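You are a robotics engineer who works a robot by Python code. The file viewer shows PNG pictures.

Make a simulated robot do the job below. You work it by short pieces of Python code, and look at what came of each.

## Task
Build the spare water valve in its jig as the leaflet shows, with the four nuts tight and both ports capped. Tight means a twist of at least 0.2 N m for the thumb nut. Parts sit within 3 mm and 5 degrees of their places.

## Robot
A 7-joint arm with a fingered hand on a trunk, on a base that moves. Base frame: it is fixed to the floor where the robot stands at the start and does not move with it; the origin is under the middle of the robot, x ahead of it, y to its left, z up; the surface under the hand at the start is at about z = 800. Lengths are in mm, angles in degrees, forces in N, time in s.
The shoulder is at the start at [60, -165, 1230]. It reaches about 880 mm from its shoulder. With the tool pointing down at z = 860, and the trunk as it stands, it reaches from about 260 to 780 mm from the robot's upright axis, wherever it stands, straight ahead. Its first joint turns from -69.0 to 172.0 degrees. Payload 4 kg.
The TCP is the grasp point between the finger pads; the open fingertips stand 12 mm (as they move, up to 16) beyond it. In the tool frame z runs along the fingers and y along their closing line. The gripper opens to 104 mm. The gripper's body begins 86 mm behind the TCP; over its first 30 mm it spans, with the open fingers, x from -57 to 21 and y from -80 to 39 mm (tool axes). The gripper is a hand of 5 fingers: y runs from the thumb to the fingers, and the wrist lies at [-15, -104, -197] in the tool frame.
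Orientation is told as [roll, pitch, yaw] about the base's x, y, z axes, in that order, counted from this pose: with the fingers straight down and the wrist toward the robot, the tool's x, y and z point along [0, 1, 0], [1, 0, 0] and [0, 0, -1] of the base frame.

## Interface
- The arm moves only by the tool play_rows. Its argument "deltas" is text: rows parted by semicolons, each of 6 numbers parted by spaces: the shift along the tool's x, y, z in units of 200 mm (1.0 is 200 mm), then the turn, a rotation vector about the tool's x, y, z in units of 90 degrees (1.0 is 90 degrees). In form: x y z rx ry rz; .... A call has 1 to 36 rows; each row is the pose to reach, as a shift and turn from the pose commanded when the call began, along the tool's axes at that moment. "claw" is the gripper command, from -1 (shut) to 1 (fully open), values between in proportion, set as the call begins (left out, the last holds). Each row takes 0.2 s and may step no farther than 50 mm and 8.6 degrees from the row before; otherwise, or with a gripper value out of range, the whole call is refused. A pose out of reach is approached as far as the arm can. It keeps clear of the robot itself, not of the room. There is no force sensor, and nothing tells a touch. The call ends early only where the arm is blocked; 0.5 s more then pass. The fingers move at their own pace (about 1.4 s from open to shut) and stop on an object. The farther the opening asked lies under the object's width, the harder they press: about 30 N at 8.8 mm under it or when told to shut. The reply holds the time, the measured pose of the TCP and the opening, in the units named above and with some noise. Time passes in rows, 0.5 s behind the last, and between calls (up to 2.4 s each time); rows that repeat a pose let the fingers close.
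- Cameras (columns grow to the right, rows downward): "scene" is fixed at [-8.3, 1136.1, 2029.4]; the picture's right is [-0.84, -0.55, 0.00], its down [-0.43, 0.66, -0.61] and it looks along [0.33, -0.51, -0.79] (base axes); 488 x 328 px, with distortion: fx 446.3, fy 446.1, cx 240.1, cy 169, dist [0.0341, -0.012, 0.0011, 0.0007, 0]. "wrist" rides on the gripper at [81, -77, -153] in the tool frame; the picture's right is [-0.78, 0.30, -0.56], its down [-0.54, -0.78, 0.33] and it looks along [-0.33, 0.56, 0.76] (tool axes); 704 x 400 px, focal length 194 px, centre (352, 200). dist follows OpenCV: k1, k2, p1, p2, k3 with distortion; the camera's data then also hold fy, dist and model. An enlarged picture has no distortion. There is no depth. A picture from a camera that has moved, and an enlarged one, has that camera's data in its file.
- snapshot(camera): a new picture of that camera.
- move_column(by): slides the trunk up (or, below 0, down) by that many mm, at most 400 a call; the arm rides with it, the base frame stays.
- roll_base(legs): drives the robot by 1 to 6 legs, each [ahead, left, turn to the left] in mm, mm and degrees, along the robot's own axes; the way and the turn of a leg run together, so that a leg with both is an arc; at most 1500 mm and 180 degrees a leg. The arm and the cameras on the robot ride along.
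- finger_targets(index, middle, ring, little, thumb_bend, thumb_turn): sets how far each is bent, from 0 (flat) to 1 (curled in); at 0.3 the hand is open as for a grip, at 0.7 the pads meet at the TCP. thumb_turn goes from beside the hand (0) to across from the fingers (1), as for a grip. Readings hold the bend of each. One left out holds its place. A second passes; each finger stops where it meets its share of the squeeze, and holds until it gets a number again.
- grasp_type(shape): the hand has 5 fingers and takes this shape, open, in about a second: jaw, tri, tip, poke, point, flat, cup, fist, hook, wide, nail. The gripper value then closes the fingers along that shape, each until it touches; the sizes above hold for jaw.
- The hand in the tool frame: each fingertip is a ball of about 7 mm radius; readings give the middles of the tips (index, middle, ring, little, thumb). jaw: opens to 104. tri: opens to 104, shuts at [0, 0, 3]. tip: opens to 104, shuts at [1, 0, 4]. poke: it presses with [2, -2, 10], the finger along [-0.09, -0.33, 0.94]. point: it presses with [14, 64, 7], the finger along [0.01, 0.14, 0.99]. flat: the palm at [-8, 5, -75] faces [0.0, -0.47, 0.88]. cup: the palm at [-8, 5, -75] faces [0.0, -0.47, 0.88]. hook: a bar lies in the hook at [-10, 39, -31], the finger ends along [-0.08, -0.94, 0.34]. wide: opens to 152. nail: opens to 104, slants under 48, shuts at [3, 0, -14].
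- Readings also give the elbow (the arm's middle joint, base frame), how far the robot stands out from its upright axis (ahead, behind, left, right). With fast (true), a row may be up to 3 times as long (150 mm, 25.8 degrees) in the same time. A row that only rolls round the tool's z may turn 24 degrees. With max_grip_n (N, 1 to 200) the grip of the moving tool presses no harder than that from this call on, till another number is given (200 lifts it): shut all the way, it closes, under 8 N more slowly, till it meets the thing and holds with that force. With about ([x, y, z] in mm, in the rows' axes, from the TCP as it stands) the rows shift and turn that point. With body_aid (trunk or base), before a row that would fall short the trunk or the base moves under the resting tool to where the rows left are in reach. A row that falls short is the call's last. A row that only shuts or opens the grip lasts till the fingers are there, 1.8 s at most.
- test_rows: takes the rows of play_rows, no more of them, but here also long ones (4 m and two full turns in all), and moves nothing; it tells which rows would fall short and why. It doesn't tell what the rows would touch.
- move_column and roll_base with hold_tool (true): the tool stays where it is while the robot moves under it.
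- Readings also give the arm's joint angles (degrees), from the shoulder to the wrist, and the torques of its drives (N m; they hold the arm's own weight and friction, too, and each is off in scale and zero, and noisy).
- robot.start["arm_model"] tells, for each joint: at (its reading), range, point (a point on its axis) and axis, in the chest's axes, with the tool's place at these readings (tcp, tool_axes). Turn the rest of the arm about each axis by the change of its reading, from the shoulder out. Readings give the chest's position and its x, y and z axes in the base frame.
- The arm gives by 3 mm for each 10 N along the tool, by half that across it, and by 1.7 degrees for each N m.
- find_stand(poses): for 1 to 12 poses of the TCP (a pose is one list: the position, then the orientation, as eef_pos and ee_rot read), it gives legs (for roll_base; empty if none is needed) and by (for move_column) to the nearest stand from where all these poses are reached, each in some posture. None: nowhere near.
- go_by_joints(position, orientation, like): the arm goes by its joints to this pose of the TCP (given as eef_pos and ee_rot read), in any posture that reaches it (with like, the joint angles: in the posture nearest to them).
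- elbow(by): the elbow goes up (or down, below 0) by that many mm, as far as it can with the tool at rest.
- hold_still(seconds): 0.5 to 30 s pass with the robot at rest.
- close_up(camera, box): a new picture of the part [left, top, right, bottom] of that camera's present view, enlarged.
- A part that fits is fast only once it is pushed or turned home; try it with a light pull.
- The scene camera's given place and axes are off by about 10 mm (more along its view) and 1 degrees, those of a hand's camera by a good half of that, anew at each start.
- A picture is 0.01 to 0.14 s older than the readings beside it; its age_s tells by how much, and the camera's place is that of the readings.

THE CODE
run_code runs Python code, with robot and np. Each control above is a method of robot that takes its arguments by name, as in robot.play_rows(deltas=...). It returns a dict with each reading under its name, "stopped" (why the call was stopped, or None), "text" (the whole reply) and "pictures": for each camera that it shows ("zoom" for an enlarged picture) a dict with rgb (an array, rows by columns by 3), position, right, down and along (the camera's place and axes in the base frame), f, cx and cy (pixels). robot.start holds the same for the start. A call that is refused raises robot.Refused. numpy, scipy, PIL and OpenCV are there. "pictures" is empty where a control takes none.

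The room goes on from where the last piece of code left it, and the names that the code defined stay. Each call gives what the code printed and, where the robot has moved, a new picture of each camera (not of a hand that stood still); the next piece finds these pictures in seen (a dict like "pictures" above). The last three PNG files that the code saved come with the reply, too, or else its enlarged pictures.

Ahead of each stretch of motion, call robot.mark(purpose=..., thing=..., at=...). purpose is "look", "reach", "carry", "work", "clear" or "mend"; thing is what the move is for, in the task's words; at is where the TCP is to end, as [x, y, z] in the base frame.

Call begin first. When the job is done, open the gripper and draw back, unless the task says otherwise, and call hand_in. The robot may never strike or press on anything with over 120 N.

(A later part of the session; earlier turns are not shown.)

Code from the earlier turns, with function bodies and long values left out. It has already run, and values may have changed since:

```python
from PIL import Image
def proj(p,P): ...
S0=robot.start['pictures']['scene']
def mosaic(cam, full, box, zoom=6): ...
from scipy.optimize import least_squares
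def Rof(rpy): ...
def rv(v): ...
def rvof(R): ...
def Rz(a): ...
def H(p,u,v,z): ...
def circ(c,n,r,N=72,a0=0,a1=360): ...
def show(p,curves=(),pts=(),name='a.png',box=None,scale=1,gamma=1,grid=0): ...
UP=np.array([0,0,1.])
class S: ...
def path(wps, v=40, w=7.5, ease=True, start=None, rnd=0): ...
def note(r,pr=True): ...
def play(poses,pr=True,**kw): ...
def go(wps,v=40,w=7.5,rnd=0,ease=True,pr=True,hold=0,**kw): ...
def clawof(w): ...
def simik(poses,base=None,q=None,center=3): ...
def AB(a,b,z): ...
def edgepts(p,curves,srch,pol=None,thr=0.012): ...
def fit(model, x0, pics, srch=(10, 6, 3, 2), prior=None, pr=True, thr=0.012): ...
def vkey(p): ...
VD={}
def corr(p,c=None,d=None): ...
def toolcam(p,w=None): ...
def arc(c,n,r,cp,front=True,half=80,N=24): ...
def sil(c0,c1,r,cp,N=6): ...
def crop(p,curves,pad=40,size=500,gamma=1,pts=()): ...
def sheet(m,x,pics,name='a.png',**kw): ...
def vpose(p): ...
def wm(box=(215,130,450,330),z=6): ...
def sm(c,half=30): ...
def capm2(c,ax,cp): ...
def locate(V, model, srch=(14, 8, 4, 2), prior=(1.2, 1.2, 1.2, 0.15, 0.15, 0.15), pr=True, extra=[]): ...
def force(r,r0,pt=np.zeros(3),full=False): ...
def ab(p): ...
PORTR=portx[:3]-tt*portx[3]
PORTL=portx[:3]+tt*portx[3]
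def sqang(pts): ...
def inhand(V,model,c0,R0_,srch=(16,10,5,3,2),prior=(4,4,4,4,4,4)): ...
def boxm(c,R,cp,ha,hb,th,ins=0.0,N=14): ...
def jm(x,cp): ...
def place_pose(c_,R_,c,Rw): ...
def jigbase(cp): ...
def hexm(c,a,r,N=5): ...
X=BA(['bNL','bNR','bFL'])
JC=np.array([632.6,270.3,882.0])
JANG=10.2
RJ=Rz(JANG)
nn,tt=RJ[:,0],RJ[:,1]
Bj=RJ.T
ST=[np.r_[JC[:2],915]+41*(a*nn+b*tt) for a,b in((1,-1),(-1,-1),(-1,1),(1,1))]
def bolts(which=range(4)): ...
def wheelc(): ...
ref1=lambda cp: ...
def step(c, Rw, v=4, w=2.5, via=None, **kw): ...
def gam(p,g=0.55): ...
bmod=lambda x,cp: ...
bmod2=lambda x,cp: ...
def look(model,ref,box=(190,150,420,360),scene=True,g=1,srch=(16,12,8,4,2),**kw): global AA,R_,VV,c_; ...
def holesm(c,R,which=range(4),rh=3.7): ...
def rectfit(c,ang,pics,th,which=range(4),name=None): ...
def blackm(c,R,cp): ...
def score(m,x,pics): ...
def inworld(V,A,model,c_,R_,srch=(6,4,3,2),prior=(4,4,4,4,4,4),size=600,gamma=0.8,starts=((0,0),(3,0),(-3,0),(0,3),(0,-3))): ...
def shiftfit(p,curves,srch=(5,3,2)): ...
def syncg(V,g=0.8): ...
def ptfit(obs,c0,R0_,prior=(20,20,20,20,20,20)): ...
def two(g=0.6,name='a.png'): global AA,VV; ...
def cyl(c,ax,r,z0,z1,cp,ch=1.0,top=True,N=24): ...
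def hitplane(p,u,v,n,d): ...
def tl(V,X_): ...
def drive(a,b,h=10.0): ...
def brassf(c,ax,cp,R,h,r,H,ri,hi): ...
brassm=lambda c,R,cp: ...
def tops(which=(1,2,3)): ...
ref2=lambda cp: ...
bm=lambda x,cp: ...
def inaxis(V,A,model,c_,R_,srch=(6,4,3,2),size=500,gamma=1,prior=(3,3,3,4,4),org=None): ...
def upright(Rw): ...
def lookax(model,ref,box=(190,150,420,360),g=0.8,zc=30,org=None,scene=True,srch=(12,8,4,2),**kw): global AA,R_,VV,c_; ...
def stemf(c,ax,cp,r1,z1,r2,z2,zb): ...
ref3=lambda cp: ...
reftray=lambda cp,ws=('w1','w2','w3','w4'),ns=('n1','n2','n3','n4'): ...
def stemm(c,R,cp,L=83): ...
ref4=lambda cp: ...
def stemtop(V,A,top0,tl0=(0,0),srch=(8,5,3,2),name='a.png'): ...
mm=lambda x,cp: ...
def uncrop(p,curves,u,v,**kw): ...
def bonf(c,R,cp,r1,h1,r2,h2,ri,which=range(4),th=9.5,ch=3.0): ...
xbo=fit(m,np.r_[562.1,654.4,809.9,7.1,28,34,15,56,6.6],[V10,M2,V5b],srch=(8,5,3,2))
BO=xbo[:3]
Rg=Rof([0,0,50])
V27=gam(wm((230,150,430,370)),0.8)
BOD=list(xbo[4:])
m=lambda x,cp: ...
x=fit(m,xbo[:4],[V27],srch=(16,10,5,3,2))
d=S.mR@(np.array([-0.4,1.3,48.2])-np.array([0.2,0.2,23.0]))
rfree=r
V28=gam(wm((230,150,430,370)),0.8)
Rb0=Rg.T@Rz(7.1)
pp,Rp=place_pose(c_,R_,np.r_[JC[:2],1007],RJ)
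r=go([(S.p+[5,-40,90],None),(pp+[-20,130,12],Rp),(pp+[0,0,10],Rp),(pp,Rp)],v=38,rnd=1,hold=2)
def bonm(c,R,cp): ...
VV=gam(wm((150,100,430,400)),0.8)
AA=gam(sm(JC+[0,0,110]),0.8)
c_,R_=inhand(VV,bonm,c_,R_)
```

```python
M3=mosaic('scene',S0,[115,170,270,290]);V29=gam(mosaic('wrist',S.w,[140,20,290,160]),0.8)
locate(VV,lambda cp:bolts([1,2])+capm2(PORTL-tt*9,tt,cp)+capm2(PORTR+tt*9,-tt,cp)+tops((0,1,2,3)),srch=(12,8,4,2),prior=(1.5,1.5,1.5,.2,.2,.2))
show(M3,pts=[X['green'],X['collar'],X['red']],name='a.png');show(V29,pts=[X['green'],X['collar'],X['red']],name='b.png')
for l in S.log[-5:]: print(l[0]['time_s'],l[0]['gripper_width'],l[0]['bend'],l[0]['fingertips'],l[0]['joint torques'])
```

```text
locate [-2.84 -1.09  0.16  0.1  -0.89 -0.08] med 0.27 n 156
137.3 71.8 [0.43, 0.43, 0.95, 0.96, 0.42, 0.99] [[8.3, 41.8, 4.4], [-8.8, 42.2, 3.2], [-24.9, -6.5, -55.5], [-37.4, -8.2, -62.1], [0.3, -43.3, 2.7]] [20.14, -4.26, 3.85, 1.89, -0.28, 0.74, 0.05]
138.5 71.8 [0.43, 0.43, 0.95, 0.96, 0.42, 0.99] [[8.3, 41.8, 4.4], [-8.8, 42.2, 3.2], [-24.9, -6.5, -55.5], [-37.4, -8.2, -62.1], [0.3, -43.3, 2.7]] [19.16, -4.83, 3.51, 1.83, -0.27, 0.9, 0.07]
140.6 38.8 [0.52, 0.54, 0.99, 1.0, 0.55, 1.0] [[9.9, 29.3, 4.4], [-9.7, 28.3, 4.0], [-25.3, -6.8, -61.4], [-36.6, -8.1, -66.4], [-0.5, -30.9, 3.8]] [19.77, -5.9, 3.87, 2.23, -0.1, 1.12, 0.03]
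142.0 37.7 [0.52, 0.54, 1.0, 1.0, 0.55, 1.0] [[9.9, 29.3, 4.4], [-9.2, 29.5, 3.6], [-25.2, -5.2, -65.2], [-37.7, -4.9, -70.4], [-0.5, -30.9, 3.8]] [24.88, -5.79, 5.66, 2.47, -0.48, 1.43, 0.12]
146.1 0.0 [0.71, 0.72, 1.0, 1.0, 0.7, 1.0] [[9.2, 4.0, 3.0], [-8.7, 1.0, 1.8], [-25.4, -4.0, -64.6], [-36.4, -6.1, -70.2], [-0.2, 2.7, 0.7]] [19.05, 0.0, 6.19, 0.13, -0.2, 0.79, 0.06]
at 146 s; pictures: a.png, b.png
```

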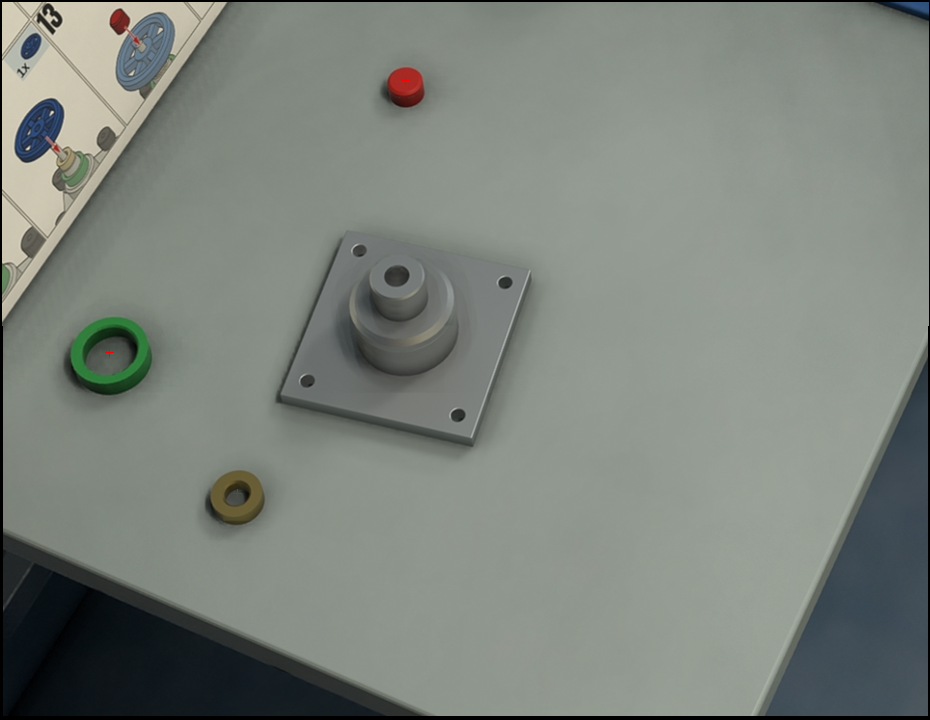

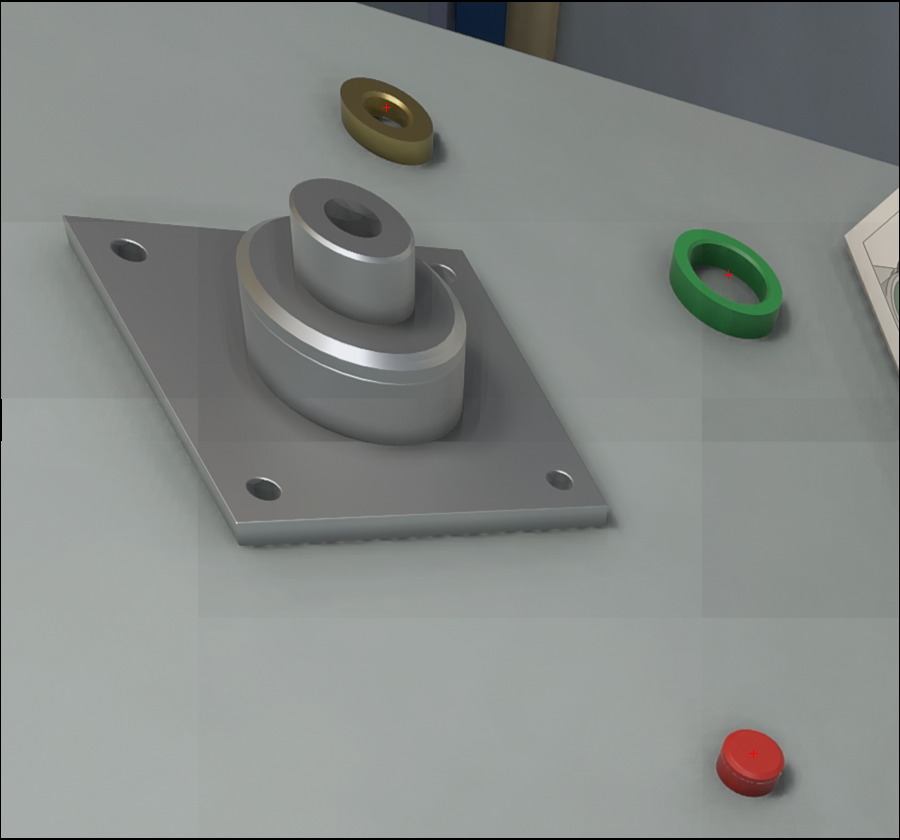

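```python
VD.pop(vkey(VV),None)
h_=[H(M3,u,v,809.9) for u,v in((359,250),(505,282),(458,415),(307,380))];c0=np.mean(h_,0);a0=sqang(h_)
m=lambda x,cp:bonm(np.r_[x[:2],809.9],Rz(x[2]),cp)
x=fit(m,np.r_[c0[:2],a0],[M3],srch=(5,3,2));BO=np.r_[x[:2],809.9];BOA=x[2]
robot.mark(purpose='mend',thing='bonnet',at=[float(BO[0]),float(BO[1]),831])
Rg=Rof([0,0,BOA+36])
r=go([(S.p+[-20,110,0],None),(BO+[5,-30,125],Rg),(BO+[0,0,90],Rg),(BO+[0,0,48],Rg)],v=45,rnd=1,claw=clawof(70),max_grip_n=200,hold=2)
V27=gam(wm((230,150,430,370)),0.8)
m=lambda x,cp:bonm(x[:3],Rz(x[3]),cp)
x=fit(m,np.r_[BO,BOA],[V27],srch=(16,10,5,3,2));sheet(m,x,[V27],size=500);bt=S.mR.T@(x[:3]-S.mp);print(bt)
```

```text
fit [537.95 637.12  19.81] med 0.19 n 273
t 149.8 stop None pos [537.3, 634.9, 859.4] rot [0.0, 0.1, 56.0] w 71.7 | cam-pose [536.73 635.93 859.65] [ 0.11  0.07 55.79] | err [-1.22 -1.19  1.75] [ 0.    0.13 -0.02]
   q [68.4, -12.0, -91.9, 58.0, 50.1, -48.9, 34.7] tq [19.02, -3.82, 4.29, 1.86, -0.26, 0.69, 0.06] tips [8.3, 42.1, 4.7] [-8.7, 42.6, 4.1] [0.5, -42.8, 3.2]
fit [536.54 637.51 809.56  19.77] med 0.42 n 191
[ 0.95  1.26 50.09]
at 150 s; pictures: scene, wrist, a.png
```

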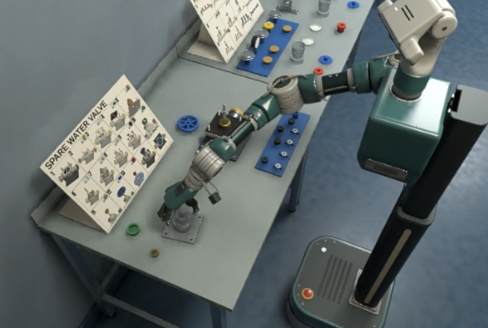

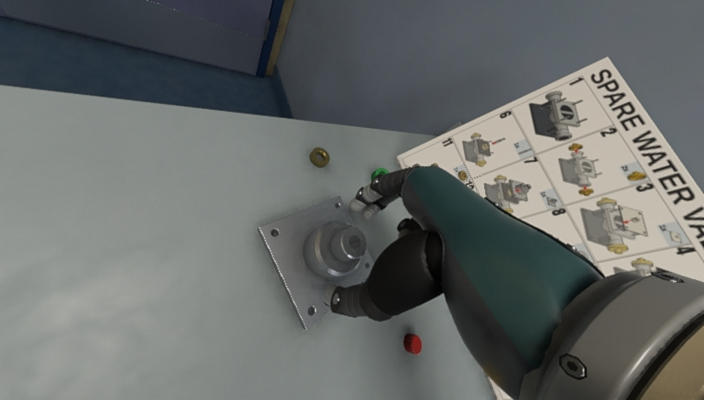

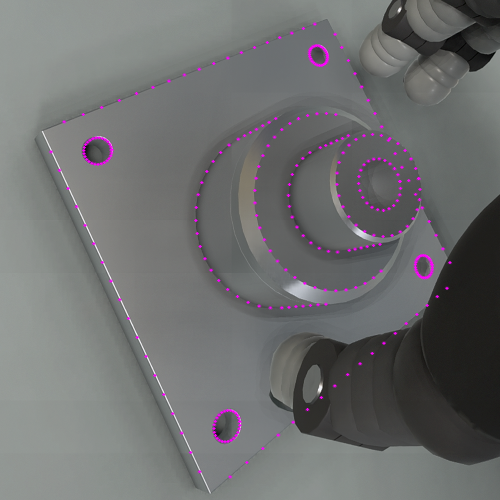

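```python
d=S.mR@(bt-np.array([-1.0,0.2,21.8]))
go([(S.p+d,None)],v=12,pr=False)
Rb0=Rg.T@Rz(BOA);c_=np.array([-1,0.2,21.8]);R_=Rb0
def chk(tag):
    global c_,R_
    V=gam(wm((250,170,420,350)),0.8);T=toolcam(V);m=lambda x,cp:bonm(x[:3],rv(x[3:6])@R_,cp)
    x=fit(m,np.r_[c_,0,0,0],[T],srch=(16,10,5,3,2),prior=(4,)*6,pr=False);inhand.im=crop(T,m(x,T['position']),size=500,gamma=0.75)
    c_,R_=x[:3],rv(x[3:6])@R_;r=S.r
    print(tag,r['time_s'],'c',c_,'rot',rvof(R_@Rb0.T),'n',fit.n,round(fit.med,2),'w',r['gripper_width'],[r['fingertips'][i] for i in(0,1,4)]);return inhand.im
i0=chk('open')
r=play([(S.p,S.R)]*3,claw=-1,pr=False);i1=chk('closed')
r=go([(S.p+9*UP,None)],v=5,pr=False);i2=chk('lifted')
Image.fromarray(np.hstack([i0,i1,i2])).save('a.png')
```

```text
open 151.0 c [-2.26  0.1  19.34] rot [-0.29 -0.24  0.05] n 157 0.43 w 71.7 [[8.3, 42.1, 4.7], [-8.7, 42.6, 4.1], [0.5, -42.8, 3.2]]
closed 152.9 c [-2.16 -0.1  19.15] rot [-0.14 -0.12 -0.06] n 161 0.46 w 44.7 [[8.4, 29.6, 4.3], [-9.3, 30.0, 4.0], [0.4, -31.8, 3.2]]
lifted 154.6 c [-1.45 -0.32 20.38] rot [-0.48  0.98 -0.05] n 154 0.34 w 37.7 [[8.9, 27.2, 4.1], [-9.8, 28.6, 3.6], [0.4, -31.8, 3.2]]
at 155 s; pictures: scene, wrist, a.png
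```

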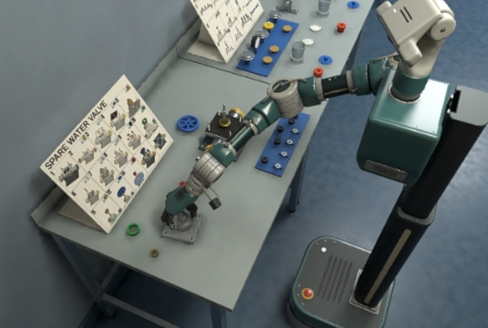

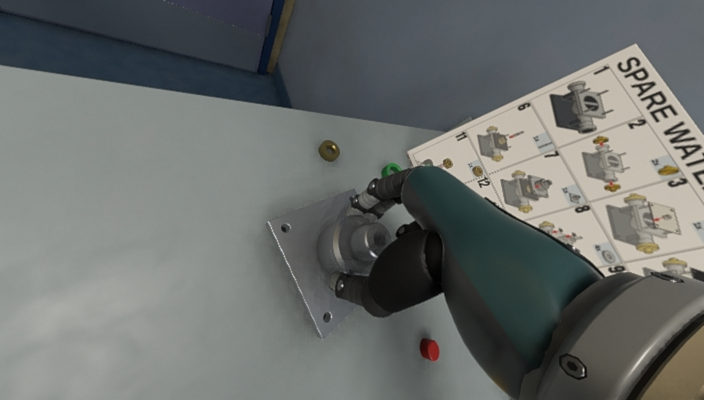

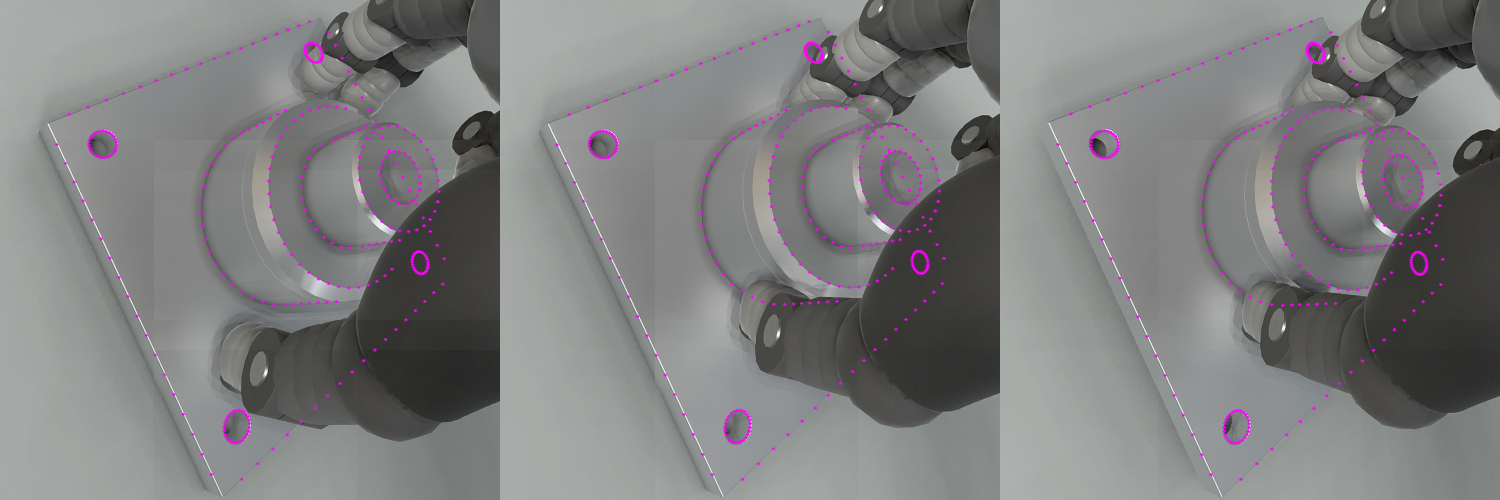

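```python
r=go([(S.p+8*UP,None)],v=1.0,ease=False,pr=False);i0=chk('slow1')
Image.fromarray(i0).save('a.png')
```

```text
slow1 156.4 c [-1.12 -0.32 19.87] rot [-0.6   1.05 -0.07] n 180 0.42 w 37.7 [[8.9, 27.2, 4.1], [-9.8, 28.6, 3.6], [0.4, -31.8, 3.2]]
at 156 s; pictures: scene, wrist, a.png
```

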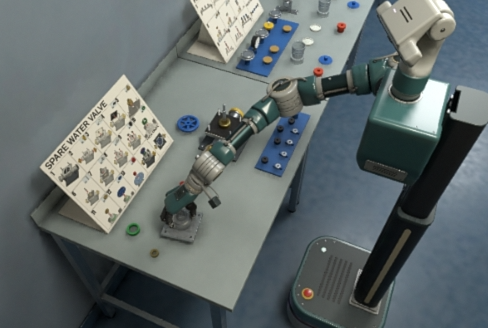

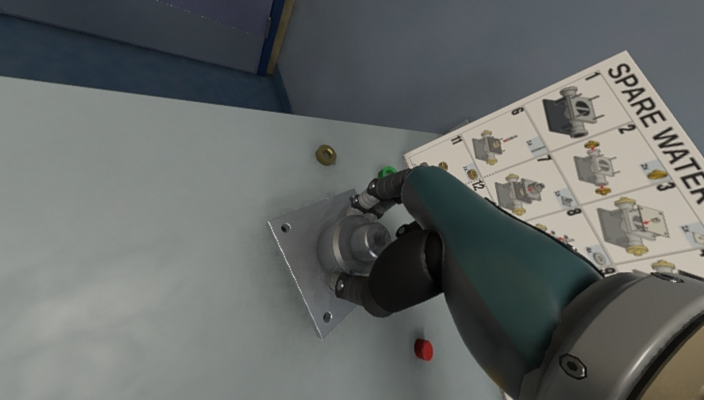

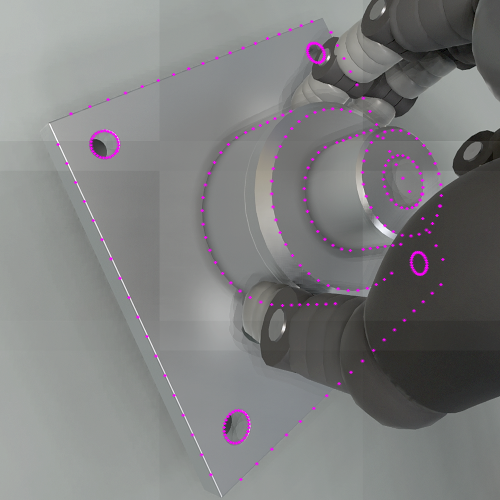

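```python
def soft(wps,v=25,w=5,ramp=4,rnd=1.5,hold=0,**kw):
    fine=path(wps,v/10,w/10,False,rnd=rnd*10);n=len(fine);T=n/10
    k=ramp;
    while k>1 and T<k: k-=1
    rp=np.sin(np.linspace(0,np.pi/2,k+2)[1:-1])**2
    mid=max(0,int(np.ceil(T-2*rp.sum())));vel=np.r_[rp,np.ones(mid),rp[::-1]];u=np.cumsum(vel)/vel.sum()*n
    allp=[(S.p,S.R)]+fine;ps=[]
    for x in u:
        i=min(int(x),n-1);f=x-i;ps.append((allp[i][0]*(1-f)+allp[i+1][0]*f,allp[i][1]@rv(f*rvof(allp[i][1].T@allp[i+1][1]))))
    return play(ps+[ps[-1]]*hold,**kw)
robot.mark(purpose='carry',thing='bonnet',at=[632,270,919])
pp,Rp=place_pose(c_,R_,np.r_[JC[:2],1007],RJ)
r=soft([(AB(655,400,905),Rp)],v=22);i0=chk('mid')
Image.fromarray(i0).save('a.png')
```

```text
t 159.5 stop None pos [572.2, 510.5, 907.2] rot [-0.8, 0.6, 46.3] w 37.1 | cam-pose [572.9  511.99 905.46] [-0.67  0.68 46.21] | err [-0.92  2.32  0.46] [0.2  0.32 0.09]
   q [73.7, 9.1, -90.3, 84.7, 47.2, -59.5, 47.8] tq [24.24, -2.95, 8.35, 2.26, -0.69, 1.26, 0.07] tips [8.9, 27.2, 4.1] [-9.8, 28.6, 3.6] [0.4, -31.8, 3.2]
mid 159.5 c [-0.58 -0.45 20.45] rot [-0.11  2.42 -0.21] n 177 0.34 w 37.1 [[8.9, 27.2, 4.1], [-9.8, 28.6, 3.6], [0.4, -31.8, 3.2]]
at 159 s; pictures: scene, wrist, a.png
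```

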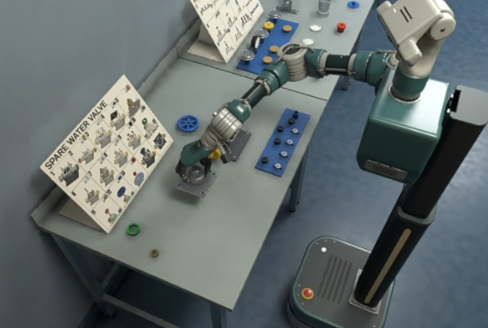

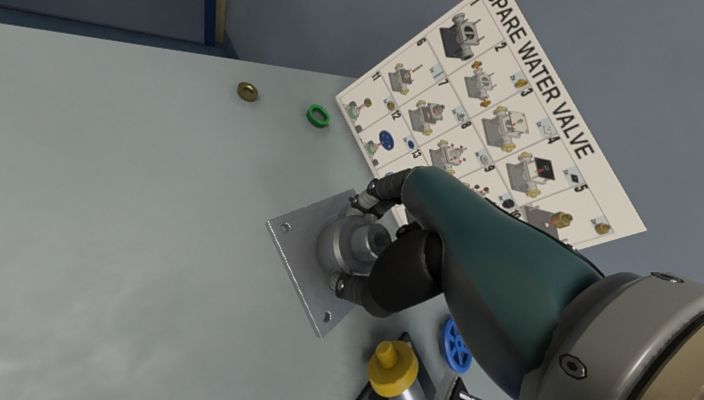

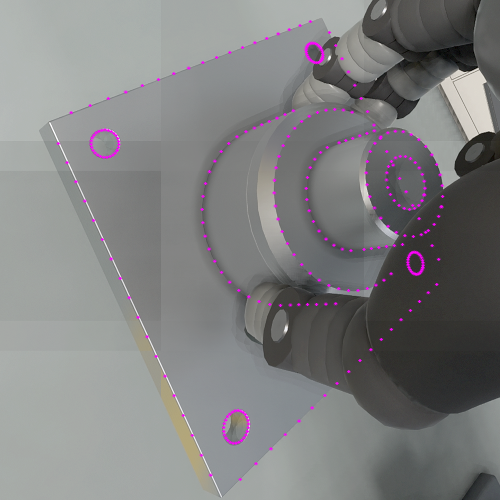

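```python
pp,Rp=place_pose(c_,R_,np.r_[JC[:2],1007],RJ)
r=soft([(pp+tt*125+[0,0,8],Rp),(pp+[0,0,8],Rp),(pp,Rp)],v=25,hold=1);i0=chk('over')
def locate(V,model,srch=(14,8,4,2),prior=(1.2,1.2,1.2,.15,.15,.15),pr=True,extra=[],wt=0.35):
    k=vkey(V);d=VD.get(k,np.zeros(6)).copy();Vs=[V]+extra
    for s in srch:
        VD[k]=d;cv=model(corr(V)['position']);E=[edgepts(v,cv,s) for v in Vs];fs=max(0.6,s/5)
        def res(y):
            r=[]
            for v,e in zip(Vs,E):
                q=corr(v,None,y);r+=[(((proj(q,c)-tg)*nr).sum(1))[ok] for c,(tg,nr,ok) in zip(cv,e)]
            r=np.concatenate(r);res.med=np.median(np.abs(r))
            r=np.sign(r)*fs*np.sqrt(np.log1p((r/fs)**2))
            return np.r_[wt*r,y/np.array(prior)]
        o=least_squares(res,d);d=o.x
    VD[k]=d
    if pr: print('locate',d,'med',round(res.med,2),'n',len(o.fun))
VV=gam(wm((150,100,430,400)),0.8);AA=gam(sm(JC+[0,0,110]),0.8)
ref5=lambda cp:bolts([1,2])+capm2(PORTL-tt*9,tt,cp)+capm2(PORTR+tt*9,-tt,cp)+tops((1,2))
locate(VV,ref5)
show(VV,ref5(corr(VV)['position']),name='b.png',scale=0.5)
inworld(VV,None,bonm,c_,R_,starts=((0,0),));
c,Rw,c_,R_=inworld(VV,AA,bonm,c_,R_,starts=((0,0),));print('arm err',Bj@(vpose(VV)[0]-S.p))
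```

```text
t 163.2 stop None pos [630.6, 270.3, 1027.3] rot [-2.4, 0.3, 46.4] w 37.1 | cam-pose [ 630.24  271.4  1027.71] [-2.24  0.42 46.04] | err [-1.66 -0.26  0.31] [-0.1   0.35  0.05]
   q [82.8, 45.9, -81.3, 105.3, 68.8, -61.9, 25.2] tq [22.46, -0.32, 8.81, 0.1, -0.39, 1.57, 0.08] tips [9.4, 28.0, 4.2] [-8.0, 29.5, 4.2] [1.5, -33.1, 2.9]
over 163.2 c [ 0.45 -0.49 20.85] rot [-0.21  2.73  0.51] n 170 0.32 w 37.1 [[9.4, 28.0, 4.2], [-8.0, 29.5, 4.2], [1.5, -33.1, 2.9]]
locate [ 1.01  0.16 -0.37 -0.01 -0.11  0.07] med 0.24 n 116
scores [np.float64(0.36)]
obj-jig (n,t,z) [ -1.39   0.81 124.52] rot [ 0.26  0.42 -0.62]
scores [np.float64(0.36)]
obj-jig (n,t,z) [ -1.53   0.73 125.08] rot [ 0.2  -0.04 -0.7 ]
arm err [-0.66  0.02 -0.06]
at 163 s; pictures: scene, wrist, b.png, a.png
```

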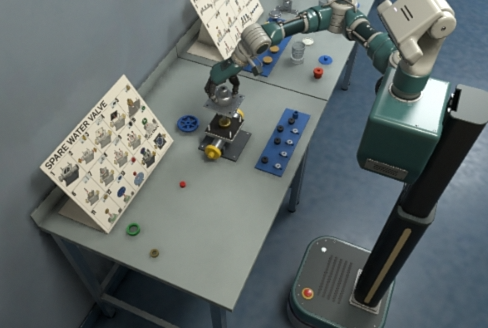

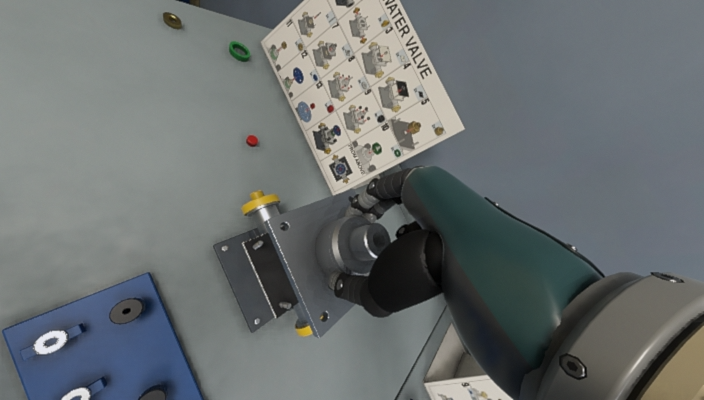

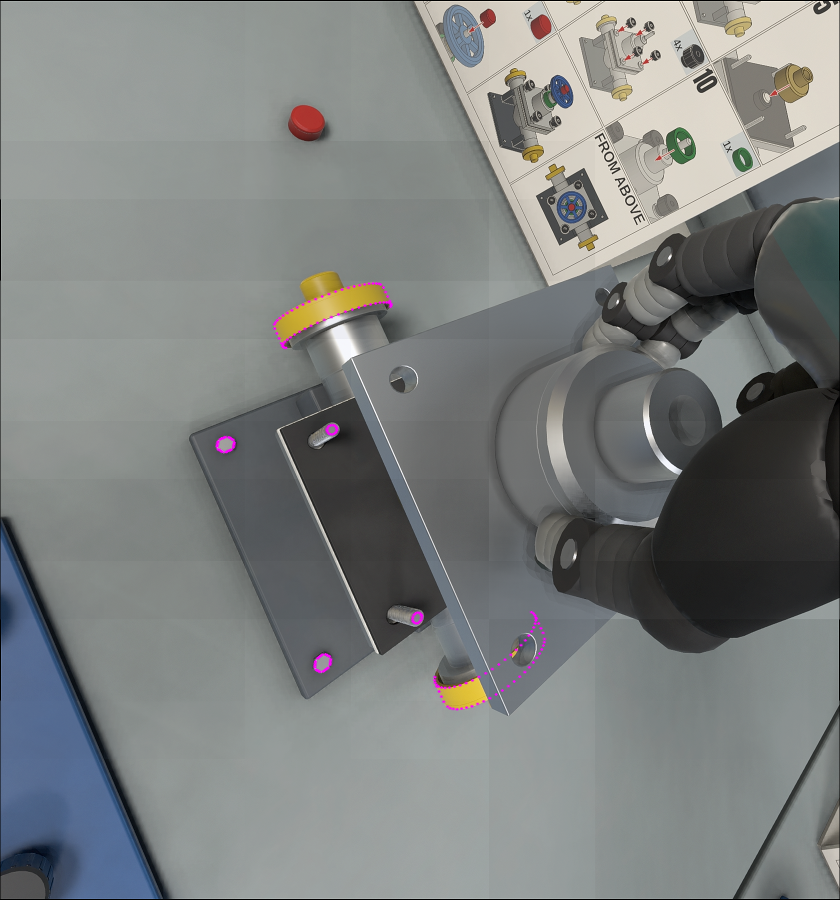

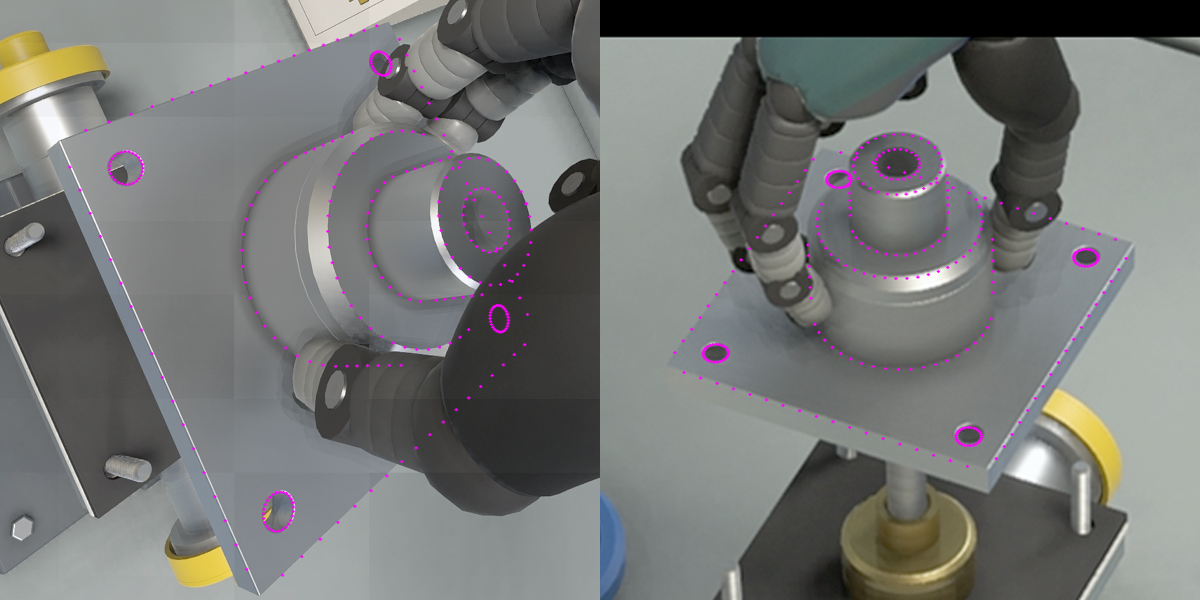

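```python
rfree=S.r
syncg(VV,0.7)
ctr=JC-0.1*nn-0.3*tt-0.25*(S.R@np.array([1.,0,0]))
pp,Rp=place_pose(c_,R_,np.r_[ctr[:2],1000],RJ)
play([(pp-UP*k,Rp) for k in(0,11,22,32,40,48,56,62,67,71,73)])
print('F',Bj@force(S.r,rfree))
i0=chk('low')
VV=gam(wm((150,100,430,400)),0.8);AA=gam(sm(JC+[0,0,50]),0.8)
ref6=lambda cp:bolts([1,2])+capm2(PORTL-tt*9,tt,cp)
locate(VV,ref6)
inworld(VV,None,bonm,c_,R_,starts=((0,0),));
c,Rw,c_,R_=inworld(VV,AA,bonm,c_,R_,starts=((0,0),),size=700);print('arm err',Bj@(vpose(VV)[0]-S.p))
```

```text
t 165.8 stop None pos [631.1, 269.1, 947.2] rot [-2.4, 0.4, 46.8] w 37.6 | cam-pose [631.81 270.1  946.24] [-2.19  0.42 46.64] | err [-1.21 -0.6  -1.01] [ 0.25  0.14 -0.17]
   q [75.1, 45.6, -85.1, 102.9, 61.1, -53.6, 25.6] tq [22.37, 1.12, 8.83, 1.3, -0.31, 1.68, 0.05] tips [8.6, 28.1, 3.8] [-8.6, 28.6, 3.8] [1.5, -33.1, 2.9]
F [-1.3  -0.05  1.33]
low 165.8 c [ 0.18 -0.56 20.96] rot [-0.38  2.67  1.46] n 177 0.34 w 37.6 [[8.6, 28.1, 3.8], [-8.6, 28.6, 3.8], [1.5, -33.1, 2.9]]
locate [ 0.82 -0.7   0.47 -0.03 -0.02  0.01] med 0.13 n 74
scores [np.float64(0.37)]
obj-jig (n,t,z) [-0.34 -1.83 43.78] rot [ 0.34  0.28 -1.  ]
scores [np.float64(0.39)]
obj-jig (n,t,z) [-0.41 -1.86 44.21] rot [ 0.34  0.   -1.07]
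arm err [-0.61 -1.22 -0.54]
at 166 s; pictures: scene, wrist, a.png
```

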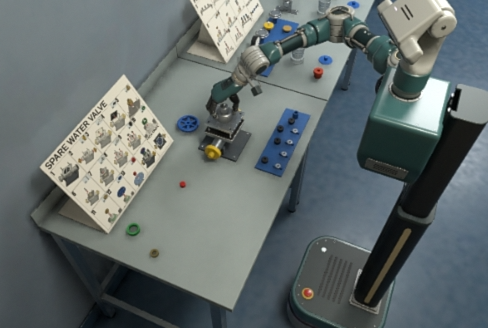

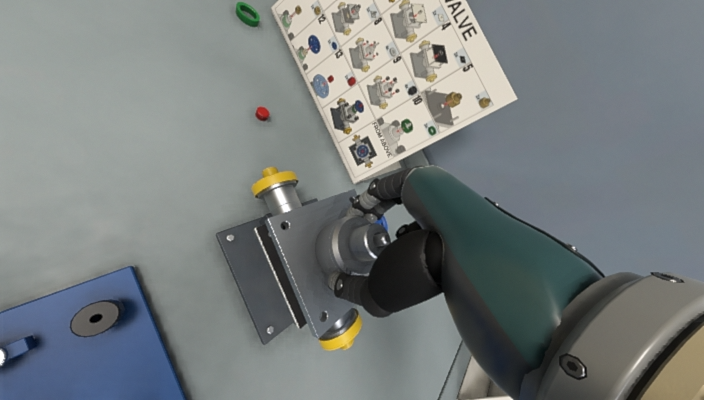

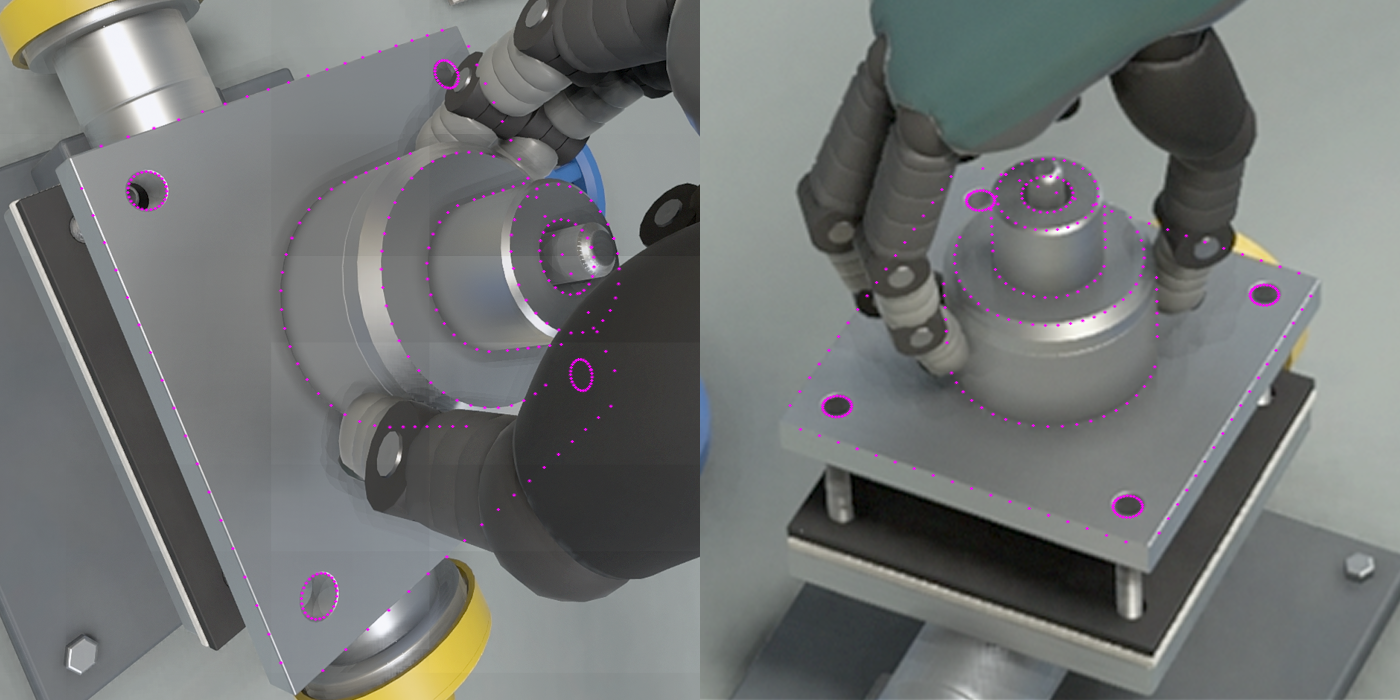

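```python
rfree=S.r
dR=Rz(1.25);p1=c+dR@(S.p-c)+0.35*nn+1.6*tt;R1=dR@S.R
play([(p1-UP*k,R1) for k in(0,0,1.5,3.5,6,9)])
print('F',Bj@force(S.r,rfree))
i0=chk('studs')
VV=gam(wm((150,100,430,400)),0.8);AA=gam(sm(JC+[0,0,50]),0.8)
locate(VV,ref6)
c,Rw,c_,R_=inworld(VV,AA,bonm,c_,R_,starts=((0,0),),size=600);print('arm err',Bj@(vpose(VV)[0]-S.p))
```

```text
t 167.2 stop None pos [633.3, 270.5, 938.5] rot [-2.5, 0.5, 48.0] w 36.9 | cam-pose [632.95 270.78 938.92] [-2.39  0.59 47.72] | err [-0.07 -1.57  0.66] [-0.02  0.11 -0.35]
   q [74.3, 45.1, -85.3, 102.0, 61.3, -52.6, 23.9] tq [22.18, 1.3, 8.71, 1.13, -0.45, 1.52, -0.03] tips [8.7, 27.8, 4.3] [-8.2, 28.7, 4.2] [0.2, -32.2, 2.7]
F [ 0.22 -0.82 -0.26]
studs 167.2 c [ 0.33 -0.58 21.01] rot [-0.2   3.21  0.44] n 161 0.37 w 36.9 [[8.7, 27.8, 4.3], [-8.2, 28.7, 4.2], [0.2, -32.2, 2.7]]
locate [ 0.14  0.55 -0.11  0.   -0.02  0.07] med 0.2 n 83
scores [np.float64(0.37)]
obj-jig (n,t,z) [ 0.21 -0.01 36.26] rot [0.31 0.62 1.07]
arm err [-0.11 -1.02  0.55]
at 167 s; pictures: scene, wrist, a.png
```

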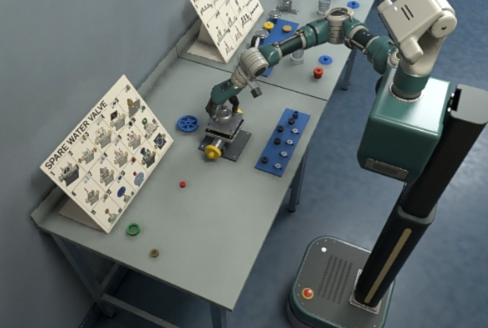

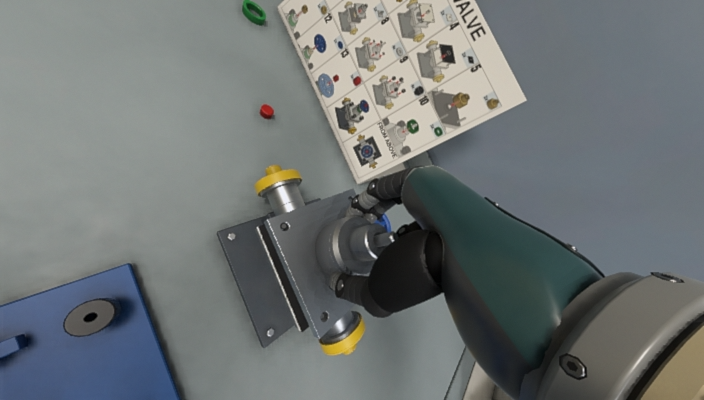

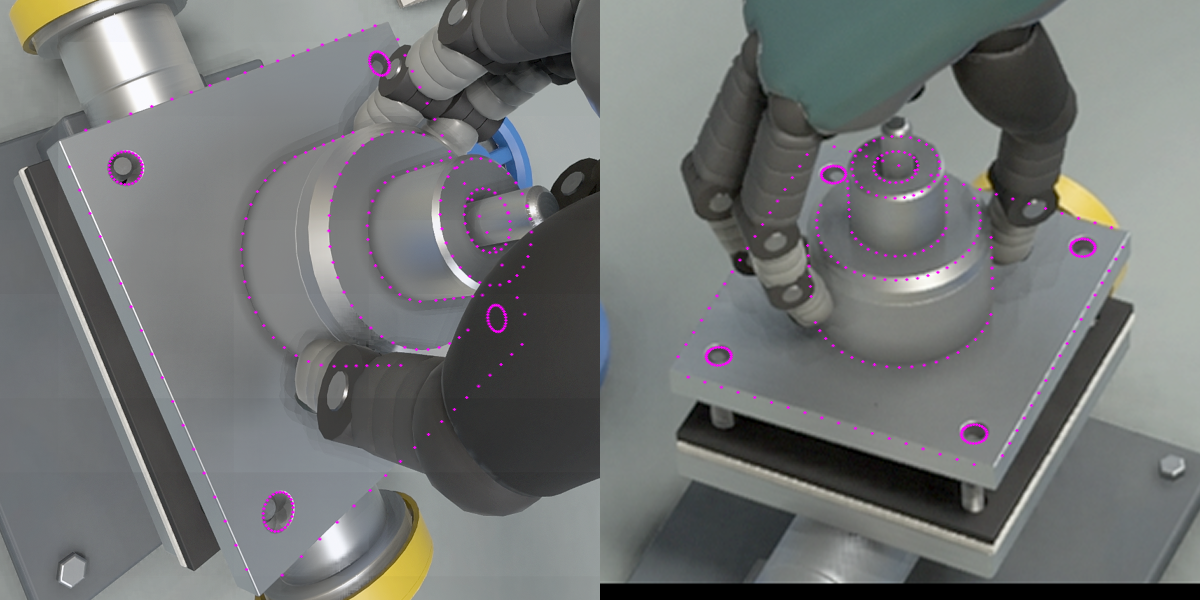

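```python
rfree=S.r
dR=Rz(-0.8);p1=c+dR@(S.p-c);R1=dR@S.R
play([(p1-UP*k,R1) for k in(2,6,11,16,19.5,21.5)])
print('F',Bj@force(S.r,rfree))
i0=chk('seat')
VV=gam(wm((150,100,430,400)),0.8);AA=gam(sm(JC+[0,0,40]),0.8)
locate(VV,ref6)
c,Rw,c_,R_=inworld(VV,AA,bonm,c_,R_,starts=((0,0),),size=600);print('arm err',Bj@(vpose(VV)[0]-S.p))
```

```text
t 168.7 stop None pos [633.0, 271.9, 918.8] rot [-2.3, 0.3, 47.3] w 36.9 | cam-pose [632.31 271.24 918.73] [-2.33  0.59 47.2 ] | err [-0.74 -1.1   1.97] [ 0.02  0.15 -0.06]
   q [72.2, 44.3, -85.7, 100.5, 58.9, -51.0, 24.7] tq [20.44, -0.4, 7.87, 1.02, -0.41, 1.69, 0.07] tips [8.7, 27.8, 4.3] [-8.2, 28.7, 4.2] [0.7, -32.0, 2.6]
F [ 1.76  2.48 -3.88]
seat 168.7 c [ 0.47 -1.07 20.77] rot [-0.49  2.3   1.01] n 162 0.38 w 36.9 [[8.7, 27.8, 4.3], [-8.2, 28.7, 4.2], [0.7, -32.0, 2.6]]
locate [ 1.89  1.01  0.34  0.04 -0.05  0.01] med 0.23 n 78
scores [np.float64(0.38)]
obj-jig (n,t,z) [ 1.05  0.54 16.79] rot [-0.19 -0.24 -0.09]
arm err [ 1.12 -0.29  2.32]
at 169 s; pictures: scene, wrist, a.png
```

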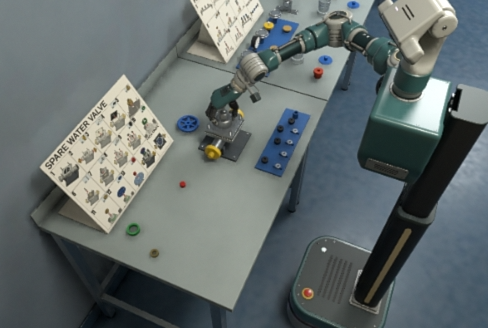

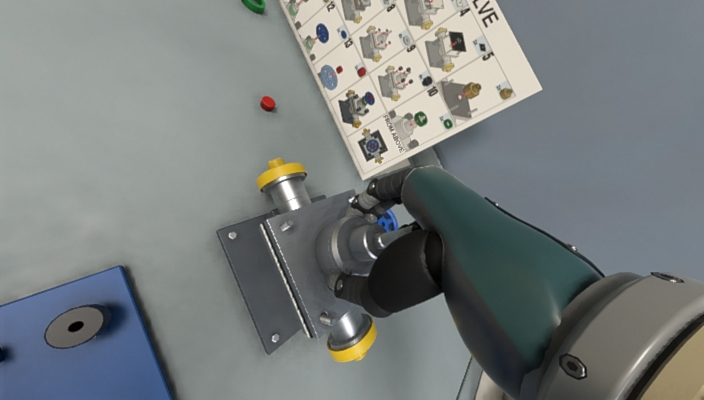

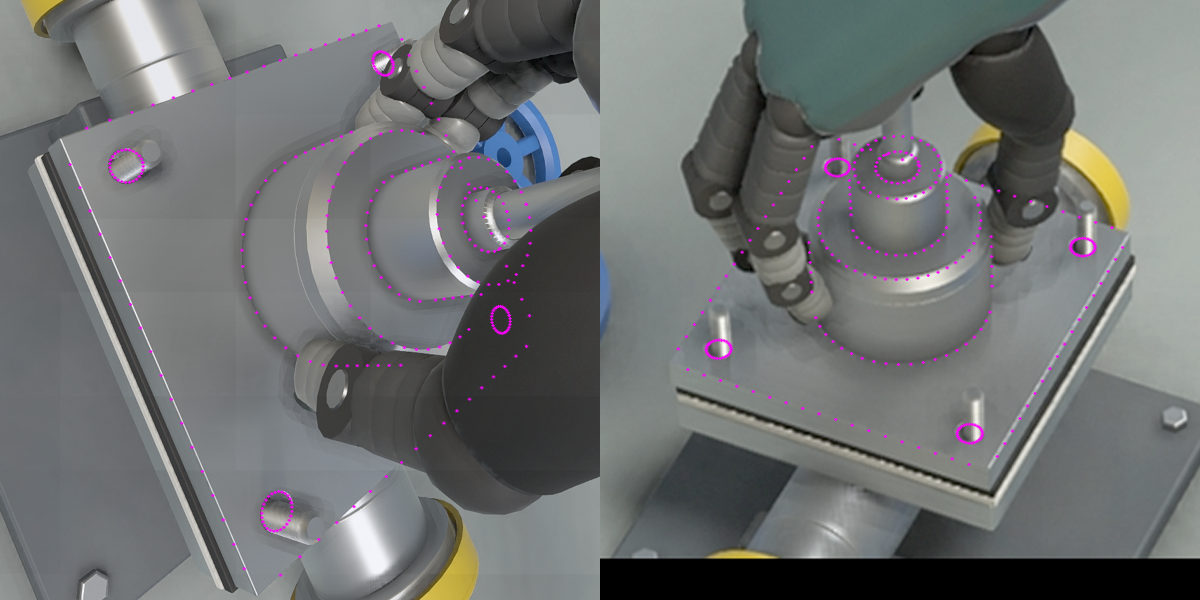

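```python
robot.mark(purpose='clear',thing='bonnet',at=[632,270,1010])
play([(S.p+1.5*UP,S.R)],claw=clawof(68),pr=False)
syncg(VV,0.3)
go([(S.p+92*UP,None)],v=30)
def Rl(yaw_table,lean=0): return Rof([-lean,0,yaw_table+JANG])
for k in('w1','w2','w3','w4','n1','n2','n3','n4'): print(k,X[k],ab(X[k]))
seq=[(X['w4']+[0,0,3],Rl(75,20)),(ST[2],Rl(45,20)),(X['w3']+[0,0,3],Rl(70,20)),(ST[3],Rl(-25,20)),(X['w2']+[0,0,3],Rl(80)),(ST[0],Rl(60)),(X['w1']+[0,0,3],Rl(70)),(ST[1],Rl(-20))]
simik(seq)
VV=gam(wm((170,130,400,340)),0.8);AA=gam(sm(JC+[0,0,50]),0.8)
ref7=lambda cp:bolts([1,2])+capm2(PORTL-tt*9,tt,cp)+capm2(PORTR+tt*9,-tt,cp)+tops((0,1,2,3))
locate(VV,ref7)
c,Rw,_,_=inworld(VV,AA,bonm,tl(VV,JC+[0,0,17]),vpose(VV)[1].T@RJ,starts=((0,0),),size=700);BON=c.copy();BONR=Rw.copy()
```

```text
t 171.1 stop None pos [632.1, 271.7, 1011.2] rot [-2.4, 0.5, 47.4] w 69.2 | cam-pose [ 632.    271.9  1009.96] [-2.24  0.61 47.32] | err [-1.4  -0.42 -0.54] [0.05 0.2  0.07]
   q [81.3, 45.7, -82.5, 104.2, 68.2, -59.5, 23.5] tq [18.89, 0.58, 6.38, -0.03, -0.27, 0.81, 0.06] tips [9.2, 41.2, 3.9] [-7.6, 41.8, 4.2] [0.0, -41.4, 3.6]
w1 [440.62  93.49 819.37] [450.  14. 819.]
w2 [430.02 152.53 819.39] [450.  74. 819.]
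w3 [419.4  211.61 819.4 ] [450. 134. 819.]
w4 [408.76 270.64 819.41] [450. 194. 819.]
n1 [475.33  61.54 828.13] [479. -24. 828.]
n2 [489.9  118.2  828.15] [503.  30. 828.]
n3 [467.31 176.46 828.16] [491.  91. 828.]
n4 [459.07 275.84 828.16] [501. 190. 828.]
[409. 271. 822.] [-20.   0.  85.] [ 51.  54. -97. 130.  17. -44.  16.] 0.0 0.0
[585. 303. 915.] [-20.   0.  55.] [ 65.  40. -84. 113.  34. -64.  29.] 0.0 0.0
[419. 212. 822.] [-20.   0.  80.] [ 47.  65. -94. 132.  16. -39.  16.] 0.0 0.0
[666. 318. 915.] [-20.   0. -15.] [  62.   10.  -70.   74.   19. -106.   68.] 0.0 0.0
[430. 153. 822.] [ 0.  0. 90.] [ 49.  71. -84. 117.  90. -38. -47.] 0.0 0.0
[680. 237. 915.] [ 0.  0. 70.] [ 67.  42. -75.  78.  93. -54. -33.] 0.0 0.0
[441.  93. 822.] [ 0.  0. 80.] [ 42.  79. -79. 116.  96. -33. -50.] 0.0 0.0
[600. 223. 915.] [  0.   0. -10.] [ 51.  40. -64. 113.  26. -93.  79.] 0.0 0.0
locate [ 0.12  0.2  -0.08  0.02 -0.08  0.03] med 0.38 n 137
scores [np.float64(0.48)]
obj-jig (n,t,z) [ 0.89  0.35 16.85] rot [0.1  0.18 0.03]
at 171 s; pictures: scene, wrist, a.png
```

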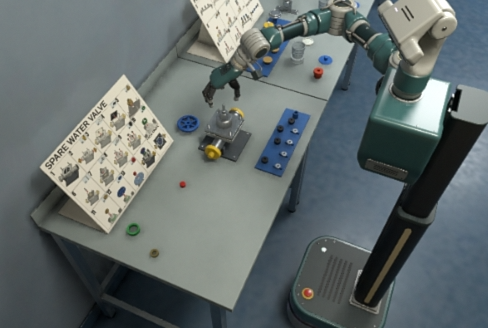

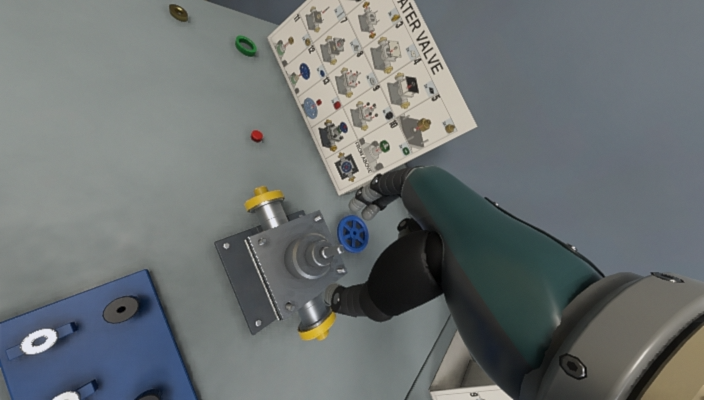

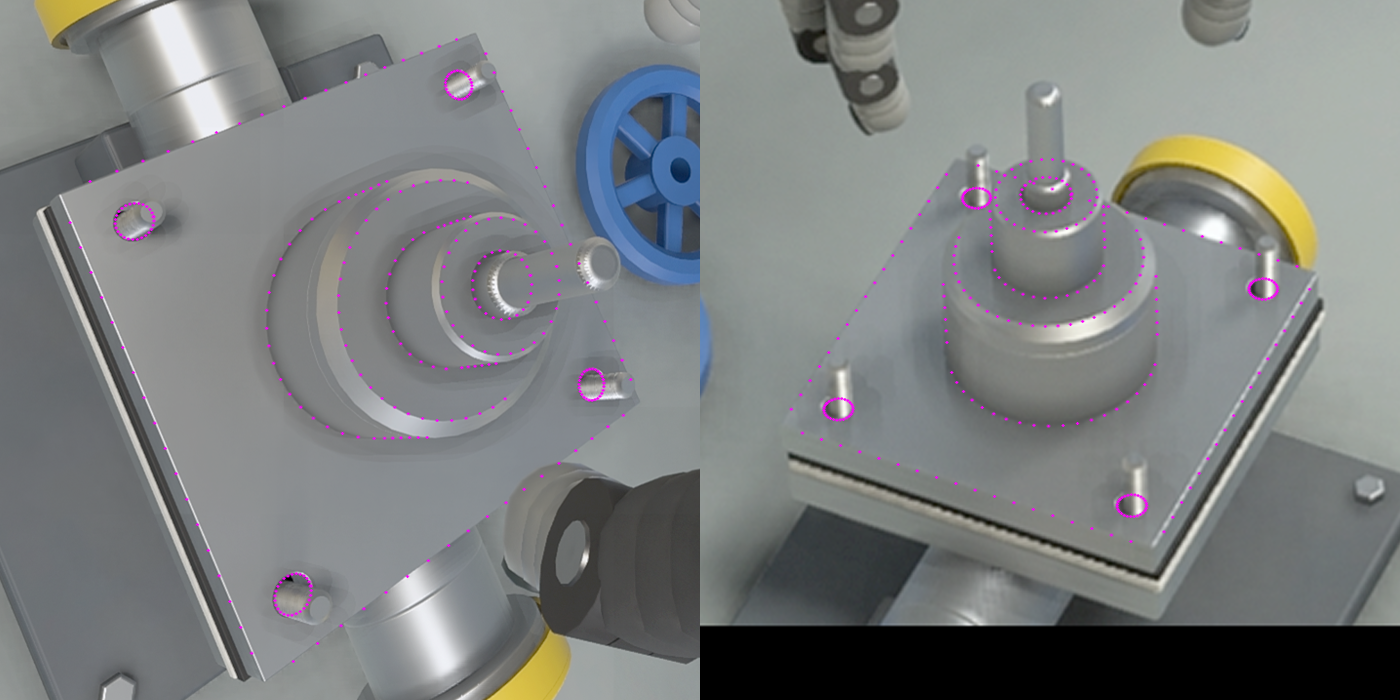

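```python
WS=['w1','w2','w3','w4'];NS=['n1','n2','n3','n4']
def reftr(ws,ns): return lambda cp:[circ(X[k],UP,r_,24) for k in ws for r_ in(9.5,3.45)]+[circ(X[k],UP,3.25,24) for k in ns]
PIN=np.array([0.7,-0.5,3.4])
robot.mark(purpose='reach',thing='washer',at=X['w4'].round().tolist())
syncg(VV,0.7)
r=robot.grasp_type(shape='tip');note(r,False)
Rg=Rl(75,20);g=X['w4']-[0,0,1.2]
r=go([(S.p-nn*70+[0,0,-5],Rl(50,8)),(g+[10,0,60]-Rg@PIN,Rg),(g+[0,0,16]-Rg@PIN,Rg)],v=45,rnd=1,claw=clawof(30),hold=2,max_grip_n=8)
VV=gam(wm((230,110,470,400)),0.8)
locate(VV,reftr(['w4','w3'],['n4']));print('washer in tool',tl(VV,X['w4']),'arm err',Bj@(vpose(VV)[0]-S.p))
show(VV,reftr(WS,NS)(None),scale=0.6)
```

```text
t 174.8 stop None pos [409.4, 269.4, 835.4] rot [-20.2, 0.1, 84.9] w 31.2 | cam-pose [408.25 269.87 836.99] [-20.     0.11  84.74] | err [-0.05 -1.3  -0.66] [-0.11  0.01 -0.46]
   q [53.8, 53.3, -98.2, 132.5, 17.4, -47.5, 17.8] tq [11.8, 3.26, 3.99, 4.2, -0.27, 0.73, 0.05] tips [0.3, 22.5, 4.6] [-8.8, -3.9, -46.7] [-0.2, -22.8, 3.1]
locate [ 1.08  0.17 -0.65 -0.   -0.01  0.02] med 0.45 n 90
washer in tool [ 6.38  0.57 15.69] arm err [ 0.82 -1.29 -1.31]
at 175 s; pictures: scene, wrist, a.png
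```

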